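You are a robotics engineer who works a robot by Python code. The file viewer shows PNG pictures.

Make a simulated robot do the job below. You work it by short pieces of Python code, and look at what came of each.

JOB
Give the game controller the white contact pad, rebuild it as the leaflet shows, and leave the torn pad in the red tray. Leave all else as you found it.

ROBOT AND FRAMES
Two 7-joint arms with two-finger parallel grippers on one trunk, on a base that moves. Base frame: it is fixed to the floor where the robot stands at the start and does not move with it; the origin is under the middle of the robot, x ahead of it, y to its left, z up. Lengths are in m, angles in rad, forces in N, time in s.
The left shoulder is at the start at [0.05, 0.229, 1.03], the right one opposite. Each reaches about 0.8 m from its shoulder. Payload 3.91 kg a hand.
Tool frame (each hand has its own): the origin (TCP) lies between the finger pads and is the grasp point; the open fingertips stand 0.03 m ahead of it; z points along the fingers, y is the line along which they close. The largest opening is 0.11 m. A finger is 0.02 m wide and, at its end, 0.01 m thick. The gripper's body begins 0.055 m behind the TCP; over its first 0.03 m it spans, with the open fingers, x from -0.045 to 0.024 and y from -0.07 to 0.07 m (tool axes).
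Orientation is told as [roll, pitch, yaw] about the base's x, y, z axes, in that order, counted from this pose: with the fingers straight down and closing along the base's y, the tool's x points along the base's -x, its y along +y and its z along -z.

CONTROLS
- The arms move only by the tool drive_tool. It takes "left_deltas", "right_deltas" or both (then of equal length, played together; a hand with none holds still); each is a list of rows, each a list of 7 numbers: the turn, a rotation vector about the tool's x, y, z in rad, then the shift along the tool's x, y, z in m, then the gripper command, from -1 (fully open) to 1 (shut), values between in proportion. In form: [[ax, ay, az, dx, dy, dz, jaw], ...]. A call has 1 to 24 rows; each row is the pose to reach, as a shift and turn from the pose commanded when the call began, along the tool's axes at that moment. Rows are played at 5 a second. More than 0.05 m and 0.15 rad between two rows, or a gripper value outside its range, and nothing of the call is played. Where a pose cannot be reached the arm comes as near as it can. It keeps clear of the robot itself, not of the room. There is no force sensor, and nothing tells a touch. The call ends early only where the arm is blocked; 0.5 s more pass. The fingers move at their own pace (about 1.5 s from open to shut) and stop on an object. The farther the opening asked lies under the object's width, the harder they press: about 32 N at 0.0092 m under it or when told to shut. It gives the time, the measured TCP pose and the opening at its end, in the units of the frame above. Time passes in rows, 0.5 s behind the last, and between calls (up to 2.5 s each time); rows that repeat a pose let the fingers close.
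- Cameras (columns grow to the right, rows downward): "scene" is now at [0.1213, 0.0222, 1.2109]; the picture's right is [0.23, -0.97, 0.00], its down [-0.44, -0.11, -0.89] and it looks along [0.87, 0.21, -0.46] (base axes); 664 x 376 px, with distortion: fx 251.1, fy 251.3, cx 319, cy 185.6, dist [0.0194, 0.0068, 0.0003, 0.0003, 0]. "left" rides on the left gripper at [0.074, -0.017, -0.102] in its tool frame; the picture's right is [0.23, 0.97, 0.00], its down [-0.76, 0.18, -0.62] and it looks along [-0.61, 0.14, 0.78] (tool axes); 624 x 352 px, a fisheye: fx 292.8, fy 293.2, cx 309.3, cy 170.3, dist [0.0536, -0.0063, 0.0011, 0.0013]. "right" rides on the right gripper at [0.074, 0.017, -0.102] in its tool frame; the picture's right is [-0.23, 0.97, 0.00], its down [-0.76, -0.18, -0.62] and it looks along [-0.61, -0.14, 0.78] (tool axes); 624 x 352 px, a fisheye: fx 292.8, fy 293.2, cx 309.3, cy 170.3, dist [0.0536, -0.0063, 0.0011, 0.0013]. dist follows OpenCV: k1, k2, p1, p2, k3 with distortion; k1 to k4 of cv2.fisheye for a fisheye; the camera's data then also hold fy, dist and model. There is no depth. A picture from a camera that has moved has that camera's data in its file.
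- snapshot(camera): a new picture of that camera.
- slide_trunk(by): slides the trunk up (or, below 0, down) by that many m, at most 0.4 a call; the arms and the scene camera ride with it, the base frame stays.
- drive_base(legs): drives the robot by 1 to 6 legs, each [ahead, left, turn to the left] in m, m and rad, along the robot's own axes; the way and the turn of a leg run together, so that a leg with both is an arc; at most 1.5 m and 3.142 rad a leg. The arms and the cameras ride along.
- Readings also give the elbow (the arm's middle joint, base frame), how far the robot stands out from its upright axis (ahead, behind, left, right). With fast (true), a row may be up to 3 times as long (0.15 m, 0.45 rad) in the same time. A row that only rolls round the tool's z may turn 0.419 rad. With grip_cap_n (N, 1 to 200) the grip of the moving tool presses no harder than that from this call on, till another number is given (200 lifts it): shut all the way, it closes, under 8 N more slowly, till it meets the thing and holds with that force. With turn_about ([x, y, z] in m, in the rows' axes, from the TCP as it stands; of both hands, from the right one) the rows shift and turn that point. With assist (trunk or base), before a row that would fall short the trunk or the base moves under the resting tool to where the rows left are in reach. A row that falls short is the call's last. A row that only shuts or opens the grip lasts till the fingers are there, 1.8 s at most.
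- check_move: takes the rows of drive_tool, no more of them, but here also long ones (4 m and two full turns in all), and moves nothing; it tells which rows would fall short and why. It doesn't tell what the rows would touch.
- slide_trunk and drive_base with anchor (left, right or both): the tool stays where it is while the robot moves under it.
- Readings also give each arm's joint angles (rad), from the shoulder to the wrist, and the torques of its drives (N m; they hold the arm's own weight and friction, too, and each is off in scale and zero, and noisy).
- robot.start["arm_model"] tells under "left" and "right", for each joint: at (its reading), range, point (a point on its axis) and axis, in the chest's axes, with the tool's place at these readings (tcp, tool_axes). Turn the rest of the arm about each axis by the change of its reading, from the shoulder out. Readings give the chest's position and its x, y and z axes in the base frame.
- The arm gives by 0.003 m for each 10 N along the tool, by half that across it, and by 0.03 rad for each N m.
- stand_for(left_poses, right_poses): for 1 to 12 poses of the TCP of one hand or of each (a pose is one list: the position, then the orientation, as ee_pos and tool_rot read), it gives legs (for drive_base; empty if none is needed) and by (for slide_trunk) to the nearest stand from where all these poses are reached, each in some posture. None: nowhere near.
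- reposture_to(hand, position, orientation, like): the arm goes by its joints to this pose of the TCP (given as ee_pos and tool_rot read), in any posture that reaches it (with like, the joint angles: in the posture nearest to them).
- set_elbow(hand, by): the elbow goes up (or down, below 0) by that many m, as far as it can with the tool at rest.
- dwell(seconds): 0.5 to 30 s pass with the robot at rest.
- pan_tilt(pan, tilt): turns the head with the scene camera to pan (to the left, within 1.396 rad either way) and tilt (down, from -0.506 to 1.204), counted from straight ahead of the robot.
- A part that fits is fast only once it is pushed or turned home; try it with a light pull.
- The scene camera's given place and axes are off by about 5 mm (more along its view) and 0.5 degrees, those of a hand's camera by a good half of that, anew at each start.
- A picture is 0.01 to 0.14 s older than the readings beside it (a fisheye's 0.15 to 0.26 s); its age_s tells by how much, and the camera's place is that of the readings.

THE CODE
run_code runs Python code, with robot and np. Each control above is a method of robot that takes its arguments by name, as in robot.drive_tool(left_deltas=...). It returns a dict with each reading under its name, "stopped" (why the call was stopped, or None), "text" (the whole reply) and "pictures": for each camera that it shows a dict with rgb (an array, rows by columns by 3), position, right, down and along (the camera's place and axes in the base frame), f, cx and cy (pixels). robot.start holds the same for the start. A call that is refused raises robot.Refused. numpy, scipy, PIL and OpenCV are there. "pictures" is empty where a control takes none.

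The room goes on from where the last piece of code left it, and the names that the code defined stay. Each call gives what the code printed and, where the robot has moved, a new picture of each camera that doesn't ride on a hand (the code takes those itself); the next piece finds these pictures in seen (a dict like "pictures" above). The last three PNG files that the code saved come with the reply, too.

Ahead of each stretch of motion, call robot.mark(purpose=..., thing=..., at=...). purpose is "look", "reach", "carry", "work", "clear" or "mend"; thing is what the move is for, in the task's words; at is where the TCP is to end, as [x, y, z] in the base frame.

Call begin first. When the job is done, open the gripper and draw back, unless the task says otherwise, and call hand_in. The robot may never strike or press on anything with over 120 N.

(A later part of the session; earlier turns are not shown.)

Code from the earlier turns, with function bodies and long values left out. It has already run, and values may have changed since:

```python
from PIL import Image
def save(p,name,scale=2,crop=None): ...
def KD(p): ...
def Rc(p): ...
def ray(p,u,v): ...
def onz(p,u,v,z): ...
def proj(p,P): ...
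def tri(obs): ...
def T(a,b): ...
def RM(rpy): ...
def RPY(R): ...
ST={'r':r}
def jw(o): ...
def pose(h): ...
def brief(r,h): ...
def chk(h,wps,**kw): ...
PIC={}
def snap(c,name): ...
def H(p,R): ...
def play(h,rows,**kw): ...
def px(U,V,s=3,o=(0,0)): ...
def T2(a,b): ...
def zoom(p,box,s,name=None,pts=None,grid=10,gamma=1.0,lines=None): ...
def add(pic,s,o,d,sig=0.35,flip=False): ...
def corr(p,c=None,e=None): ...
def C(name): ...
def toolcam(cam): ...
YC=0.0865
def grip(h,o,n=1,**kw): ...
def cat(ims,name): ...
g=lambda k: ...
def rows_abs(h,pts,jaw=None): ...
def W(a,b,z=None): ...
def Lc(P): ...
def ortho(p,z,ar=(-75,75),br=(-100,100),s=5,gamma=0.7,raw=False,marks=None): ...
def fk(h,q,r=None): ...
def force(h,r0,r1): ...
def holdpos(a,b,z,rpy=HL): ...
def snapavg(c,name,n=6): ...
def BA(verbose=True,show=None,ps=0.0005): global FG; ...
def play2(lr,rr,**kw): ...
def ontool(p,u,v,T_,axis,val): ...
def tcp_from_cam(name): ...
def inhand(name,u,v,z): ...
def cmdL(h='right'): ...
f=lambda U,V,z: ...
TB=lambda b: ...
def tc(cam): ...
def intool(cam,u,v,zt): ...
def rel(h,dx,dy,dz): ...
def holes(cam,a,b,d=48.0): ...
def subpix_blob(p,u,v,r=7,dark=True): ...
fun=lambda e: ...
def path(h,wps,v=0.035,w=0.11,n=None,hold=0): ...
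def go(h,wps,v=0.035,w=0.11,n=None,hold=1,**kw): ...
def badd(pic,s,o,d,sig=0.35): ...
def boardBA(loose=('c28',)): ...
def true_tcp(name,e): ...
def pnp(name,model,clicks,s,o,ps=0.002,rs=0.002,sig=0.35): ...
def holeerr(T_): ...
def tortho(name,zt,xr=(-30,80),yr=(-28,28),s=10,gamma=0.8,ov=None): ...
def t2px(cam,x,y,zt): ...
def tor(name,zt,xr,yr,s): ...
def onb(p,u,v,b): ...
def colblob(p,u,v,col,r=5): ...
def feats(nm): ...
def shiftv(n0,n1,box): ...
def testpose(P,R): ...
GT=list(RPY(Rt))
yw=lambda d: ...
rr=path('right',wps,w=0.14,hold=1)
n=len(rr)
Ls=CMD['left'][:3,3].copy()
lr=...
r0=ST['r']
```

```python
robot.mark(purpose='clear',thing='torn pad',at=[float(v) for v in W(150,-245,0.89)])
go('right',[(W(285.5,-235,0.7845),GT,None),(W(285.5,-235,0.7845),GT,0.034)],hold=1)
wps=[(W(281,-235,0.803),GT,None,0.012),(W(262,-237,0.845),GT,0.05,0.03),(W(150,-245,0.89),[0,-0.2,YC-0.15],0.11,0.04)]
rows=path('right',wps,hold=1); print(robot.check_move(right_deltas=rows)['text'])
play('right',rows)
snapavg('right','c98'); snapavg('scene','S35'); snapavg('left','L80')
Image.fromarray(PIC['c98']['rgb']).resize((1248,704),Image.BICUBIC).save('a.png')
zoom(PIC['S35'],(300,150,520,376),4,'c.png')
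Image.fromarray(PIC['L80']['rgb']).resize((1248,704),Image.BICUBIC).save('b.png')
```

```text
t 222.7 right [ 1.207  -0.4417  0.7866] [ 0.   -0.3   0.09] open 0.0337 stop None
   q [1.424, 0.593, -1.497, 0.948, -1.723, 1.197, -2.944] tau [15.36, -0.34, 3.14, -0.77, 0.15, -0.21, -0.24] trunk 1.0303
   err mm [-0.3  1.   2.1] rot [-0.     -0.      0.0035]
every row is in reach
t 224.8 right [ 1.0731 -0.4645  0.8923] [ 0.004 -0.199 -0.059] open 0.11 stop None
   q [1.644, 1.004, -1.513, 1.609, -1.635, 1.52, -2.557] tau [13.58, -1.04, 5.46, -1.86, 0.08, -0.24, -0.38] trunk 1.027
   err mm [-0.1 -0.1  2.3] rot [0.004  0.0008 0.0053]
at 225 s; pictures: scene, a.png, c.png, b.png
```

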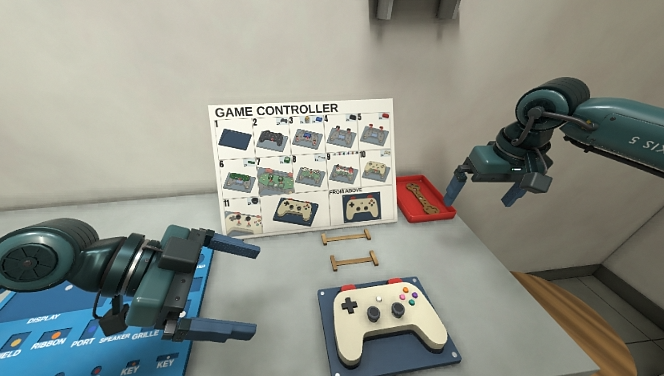

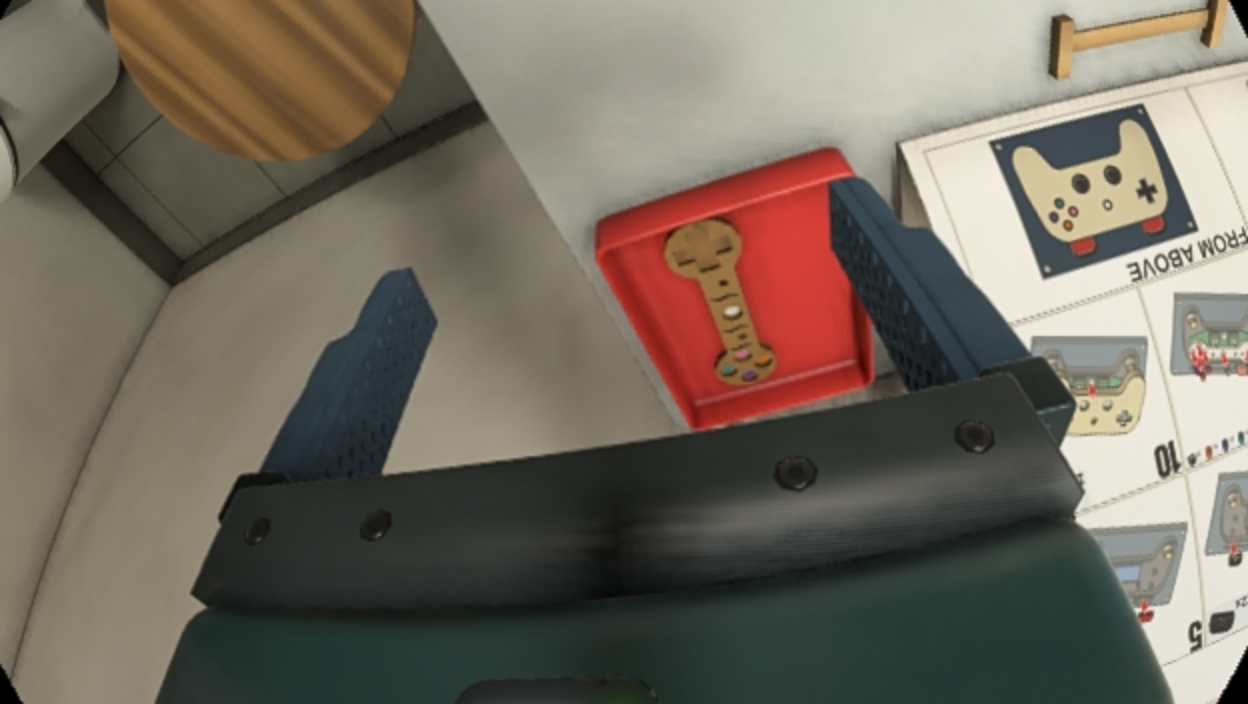

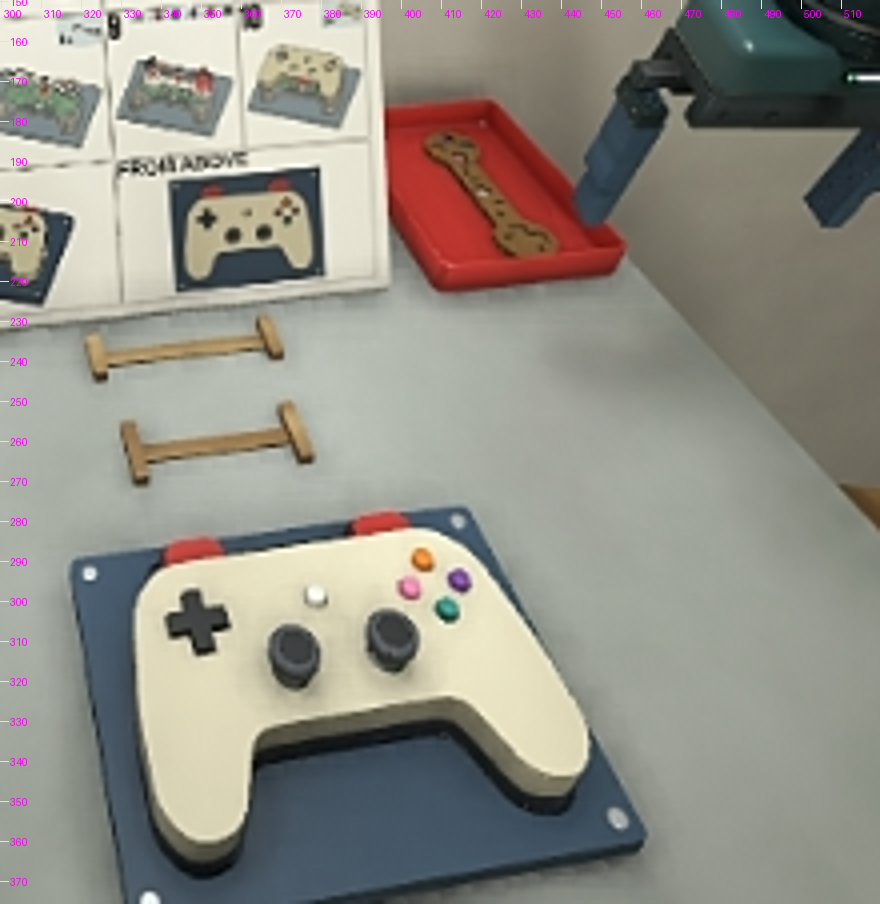

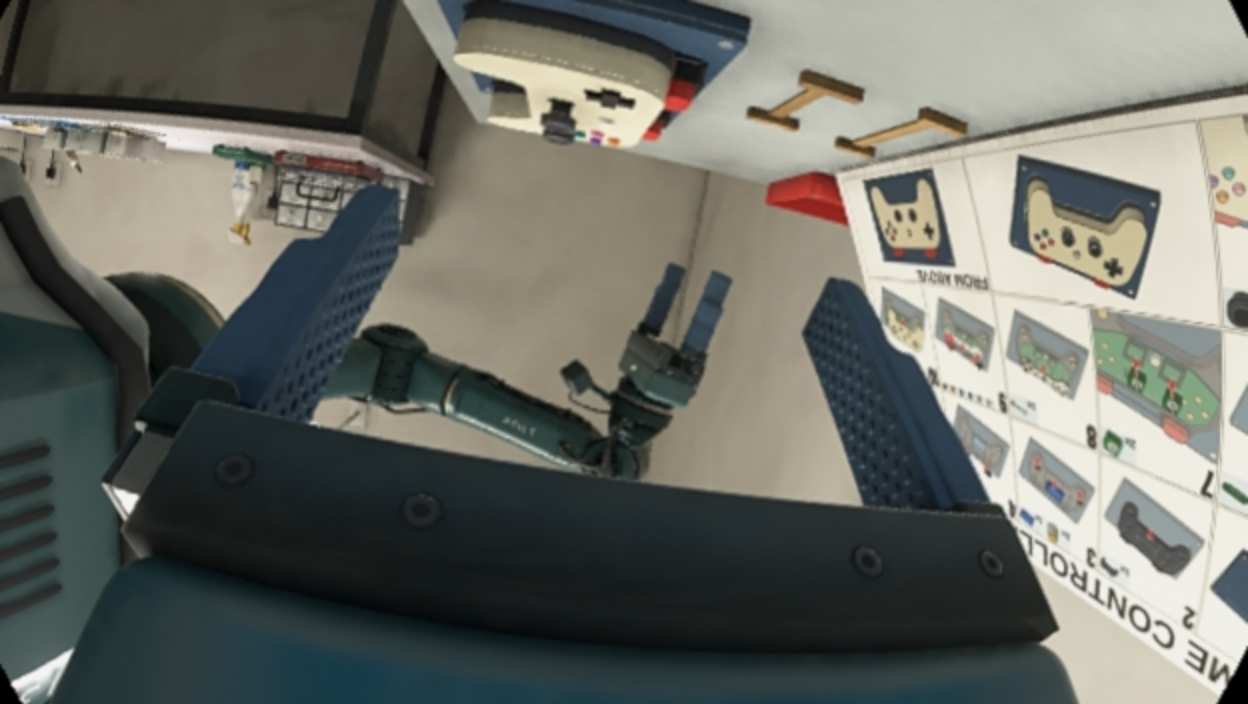

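```python
cat([tortho('c3',60,xr=(-60,60),yr=(-50,60),s=4) if 'cam' in PIC['c3'] else Image.fromarray(PIC['c3']['rgb']), ortho(C('S35'),0.7925,ar=(-75,65),br=(-95,95),s=3,gamma=0.9)],'a.png')
# cap heights now: scene + left camera
pS,pL=C('S35'),C('L80')
zoom(PIC['L80'],(225,0,380,80),7,'b.png',gamma=0.8)
zoom(PIC['S35'],(330,275,450,370),8,'c.png')
r=ST['r']; print(r['left_ee_pos'],r['right_ee_pos'],[ (k,r[k]) for k in r if 'open' in k])
```

```text
[0.9063, -0.0128, 0.8854] [1.0731, -0.4645, 0.8923] [('left_opening', 0.1095), ('right_opening', 0.11)]
at 225 s; pictures: a.png, b.png, c.png
```

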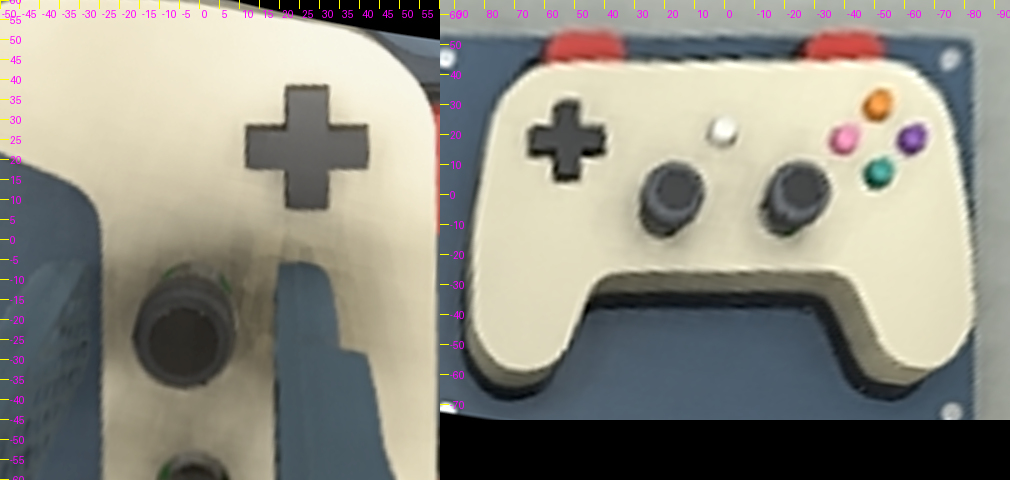

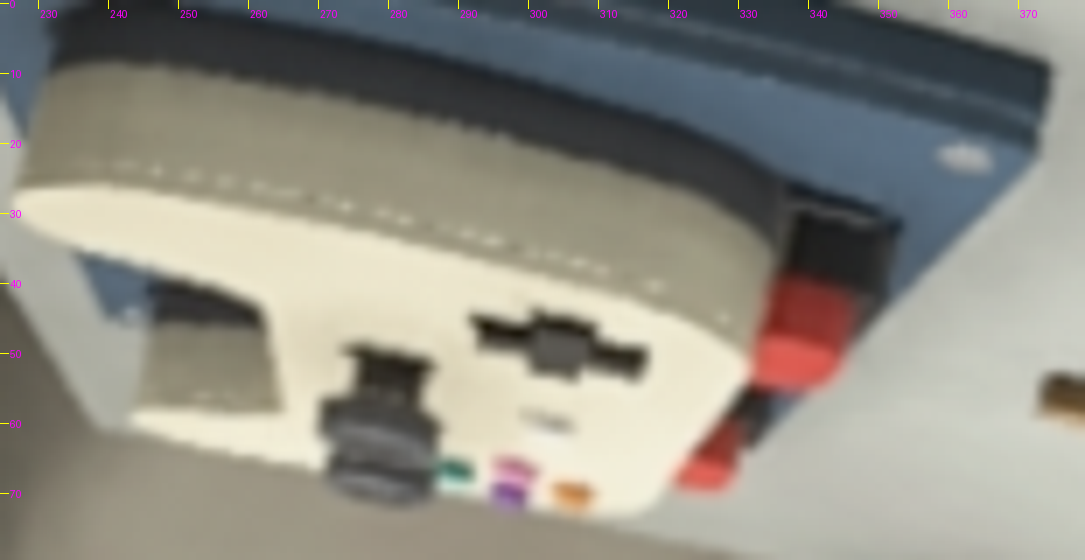

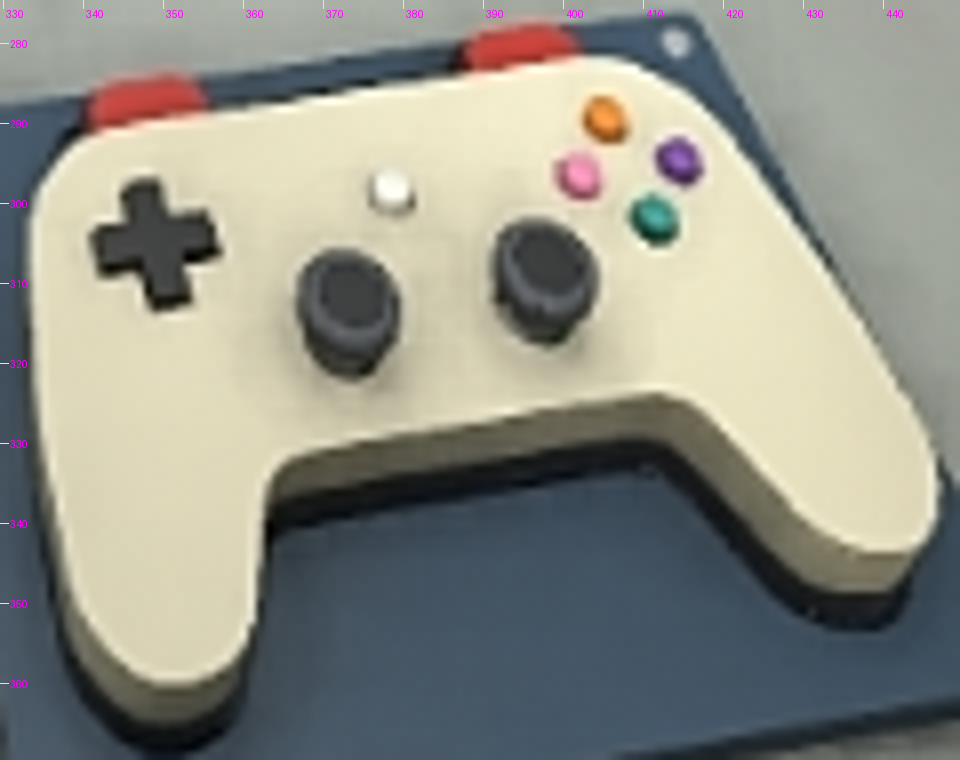

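Request:
hand_in()

```text
Handed in.
```

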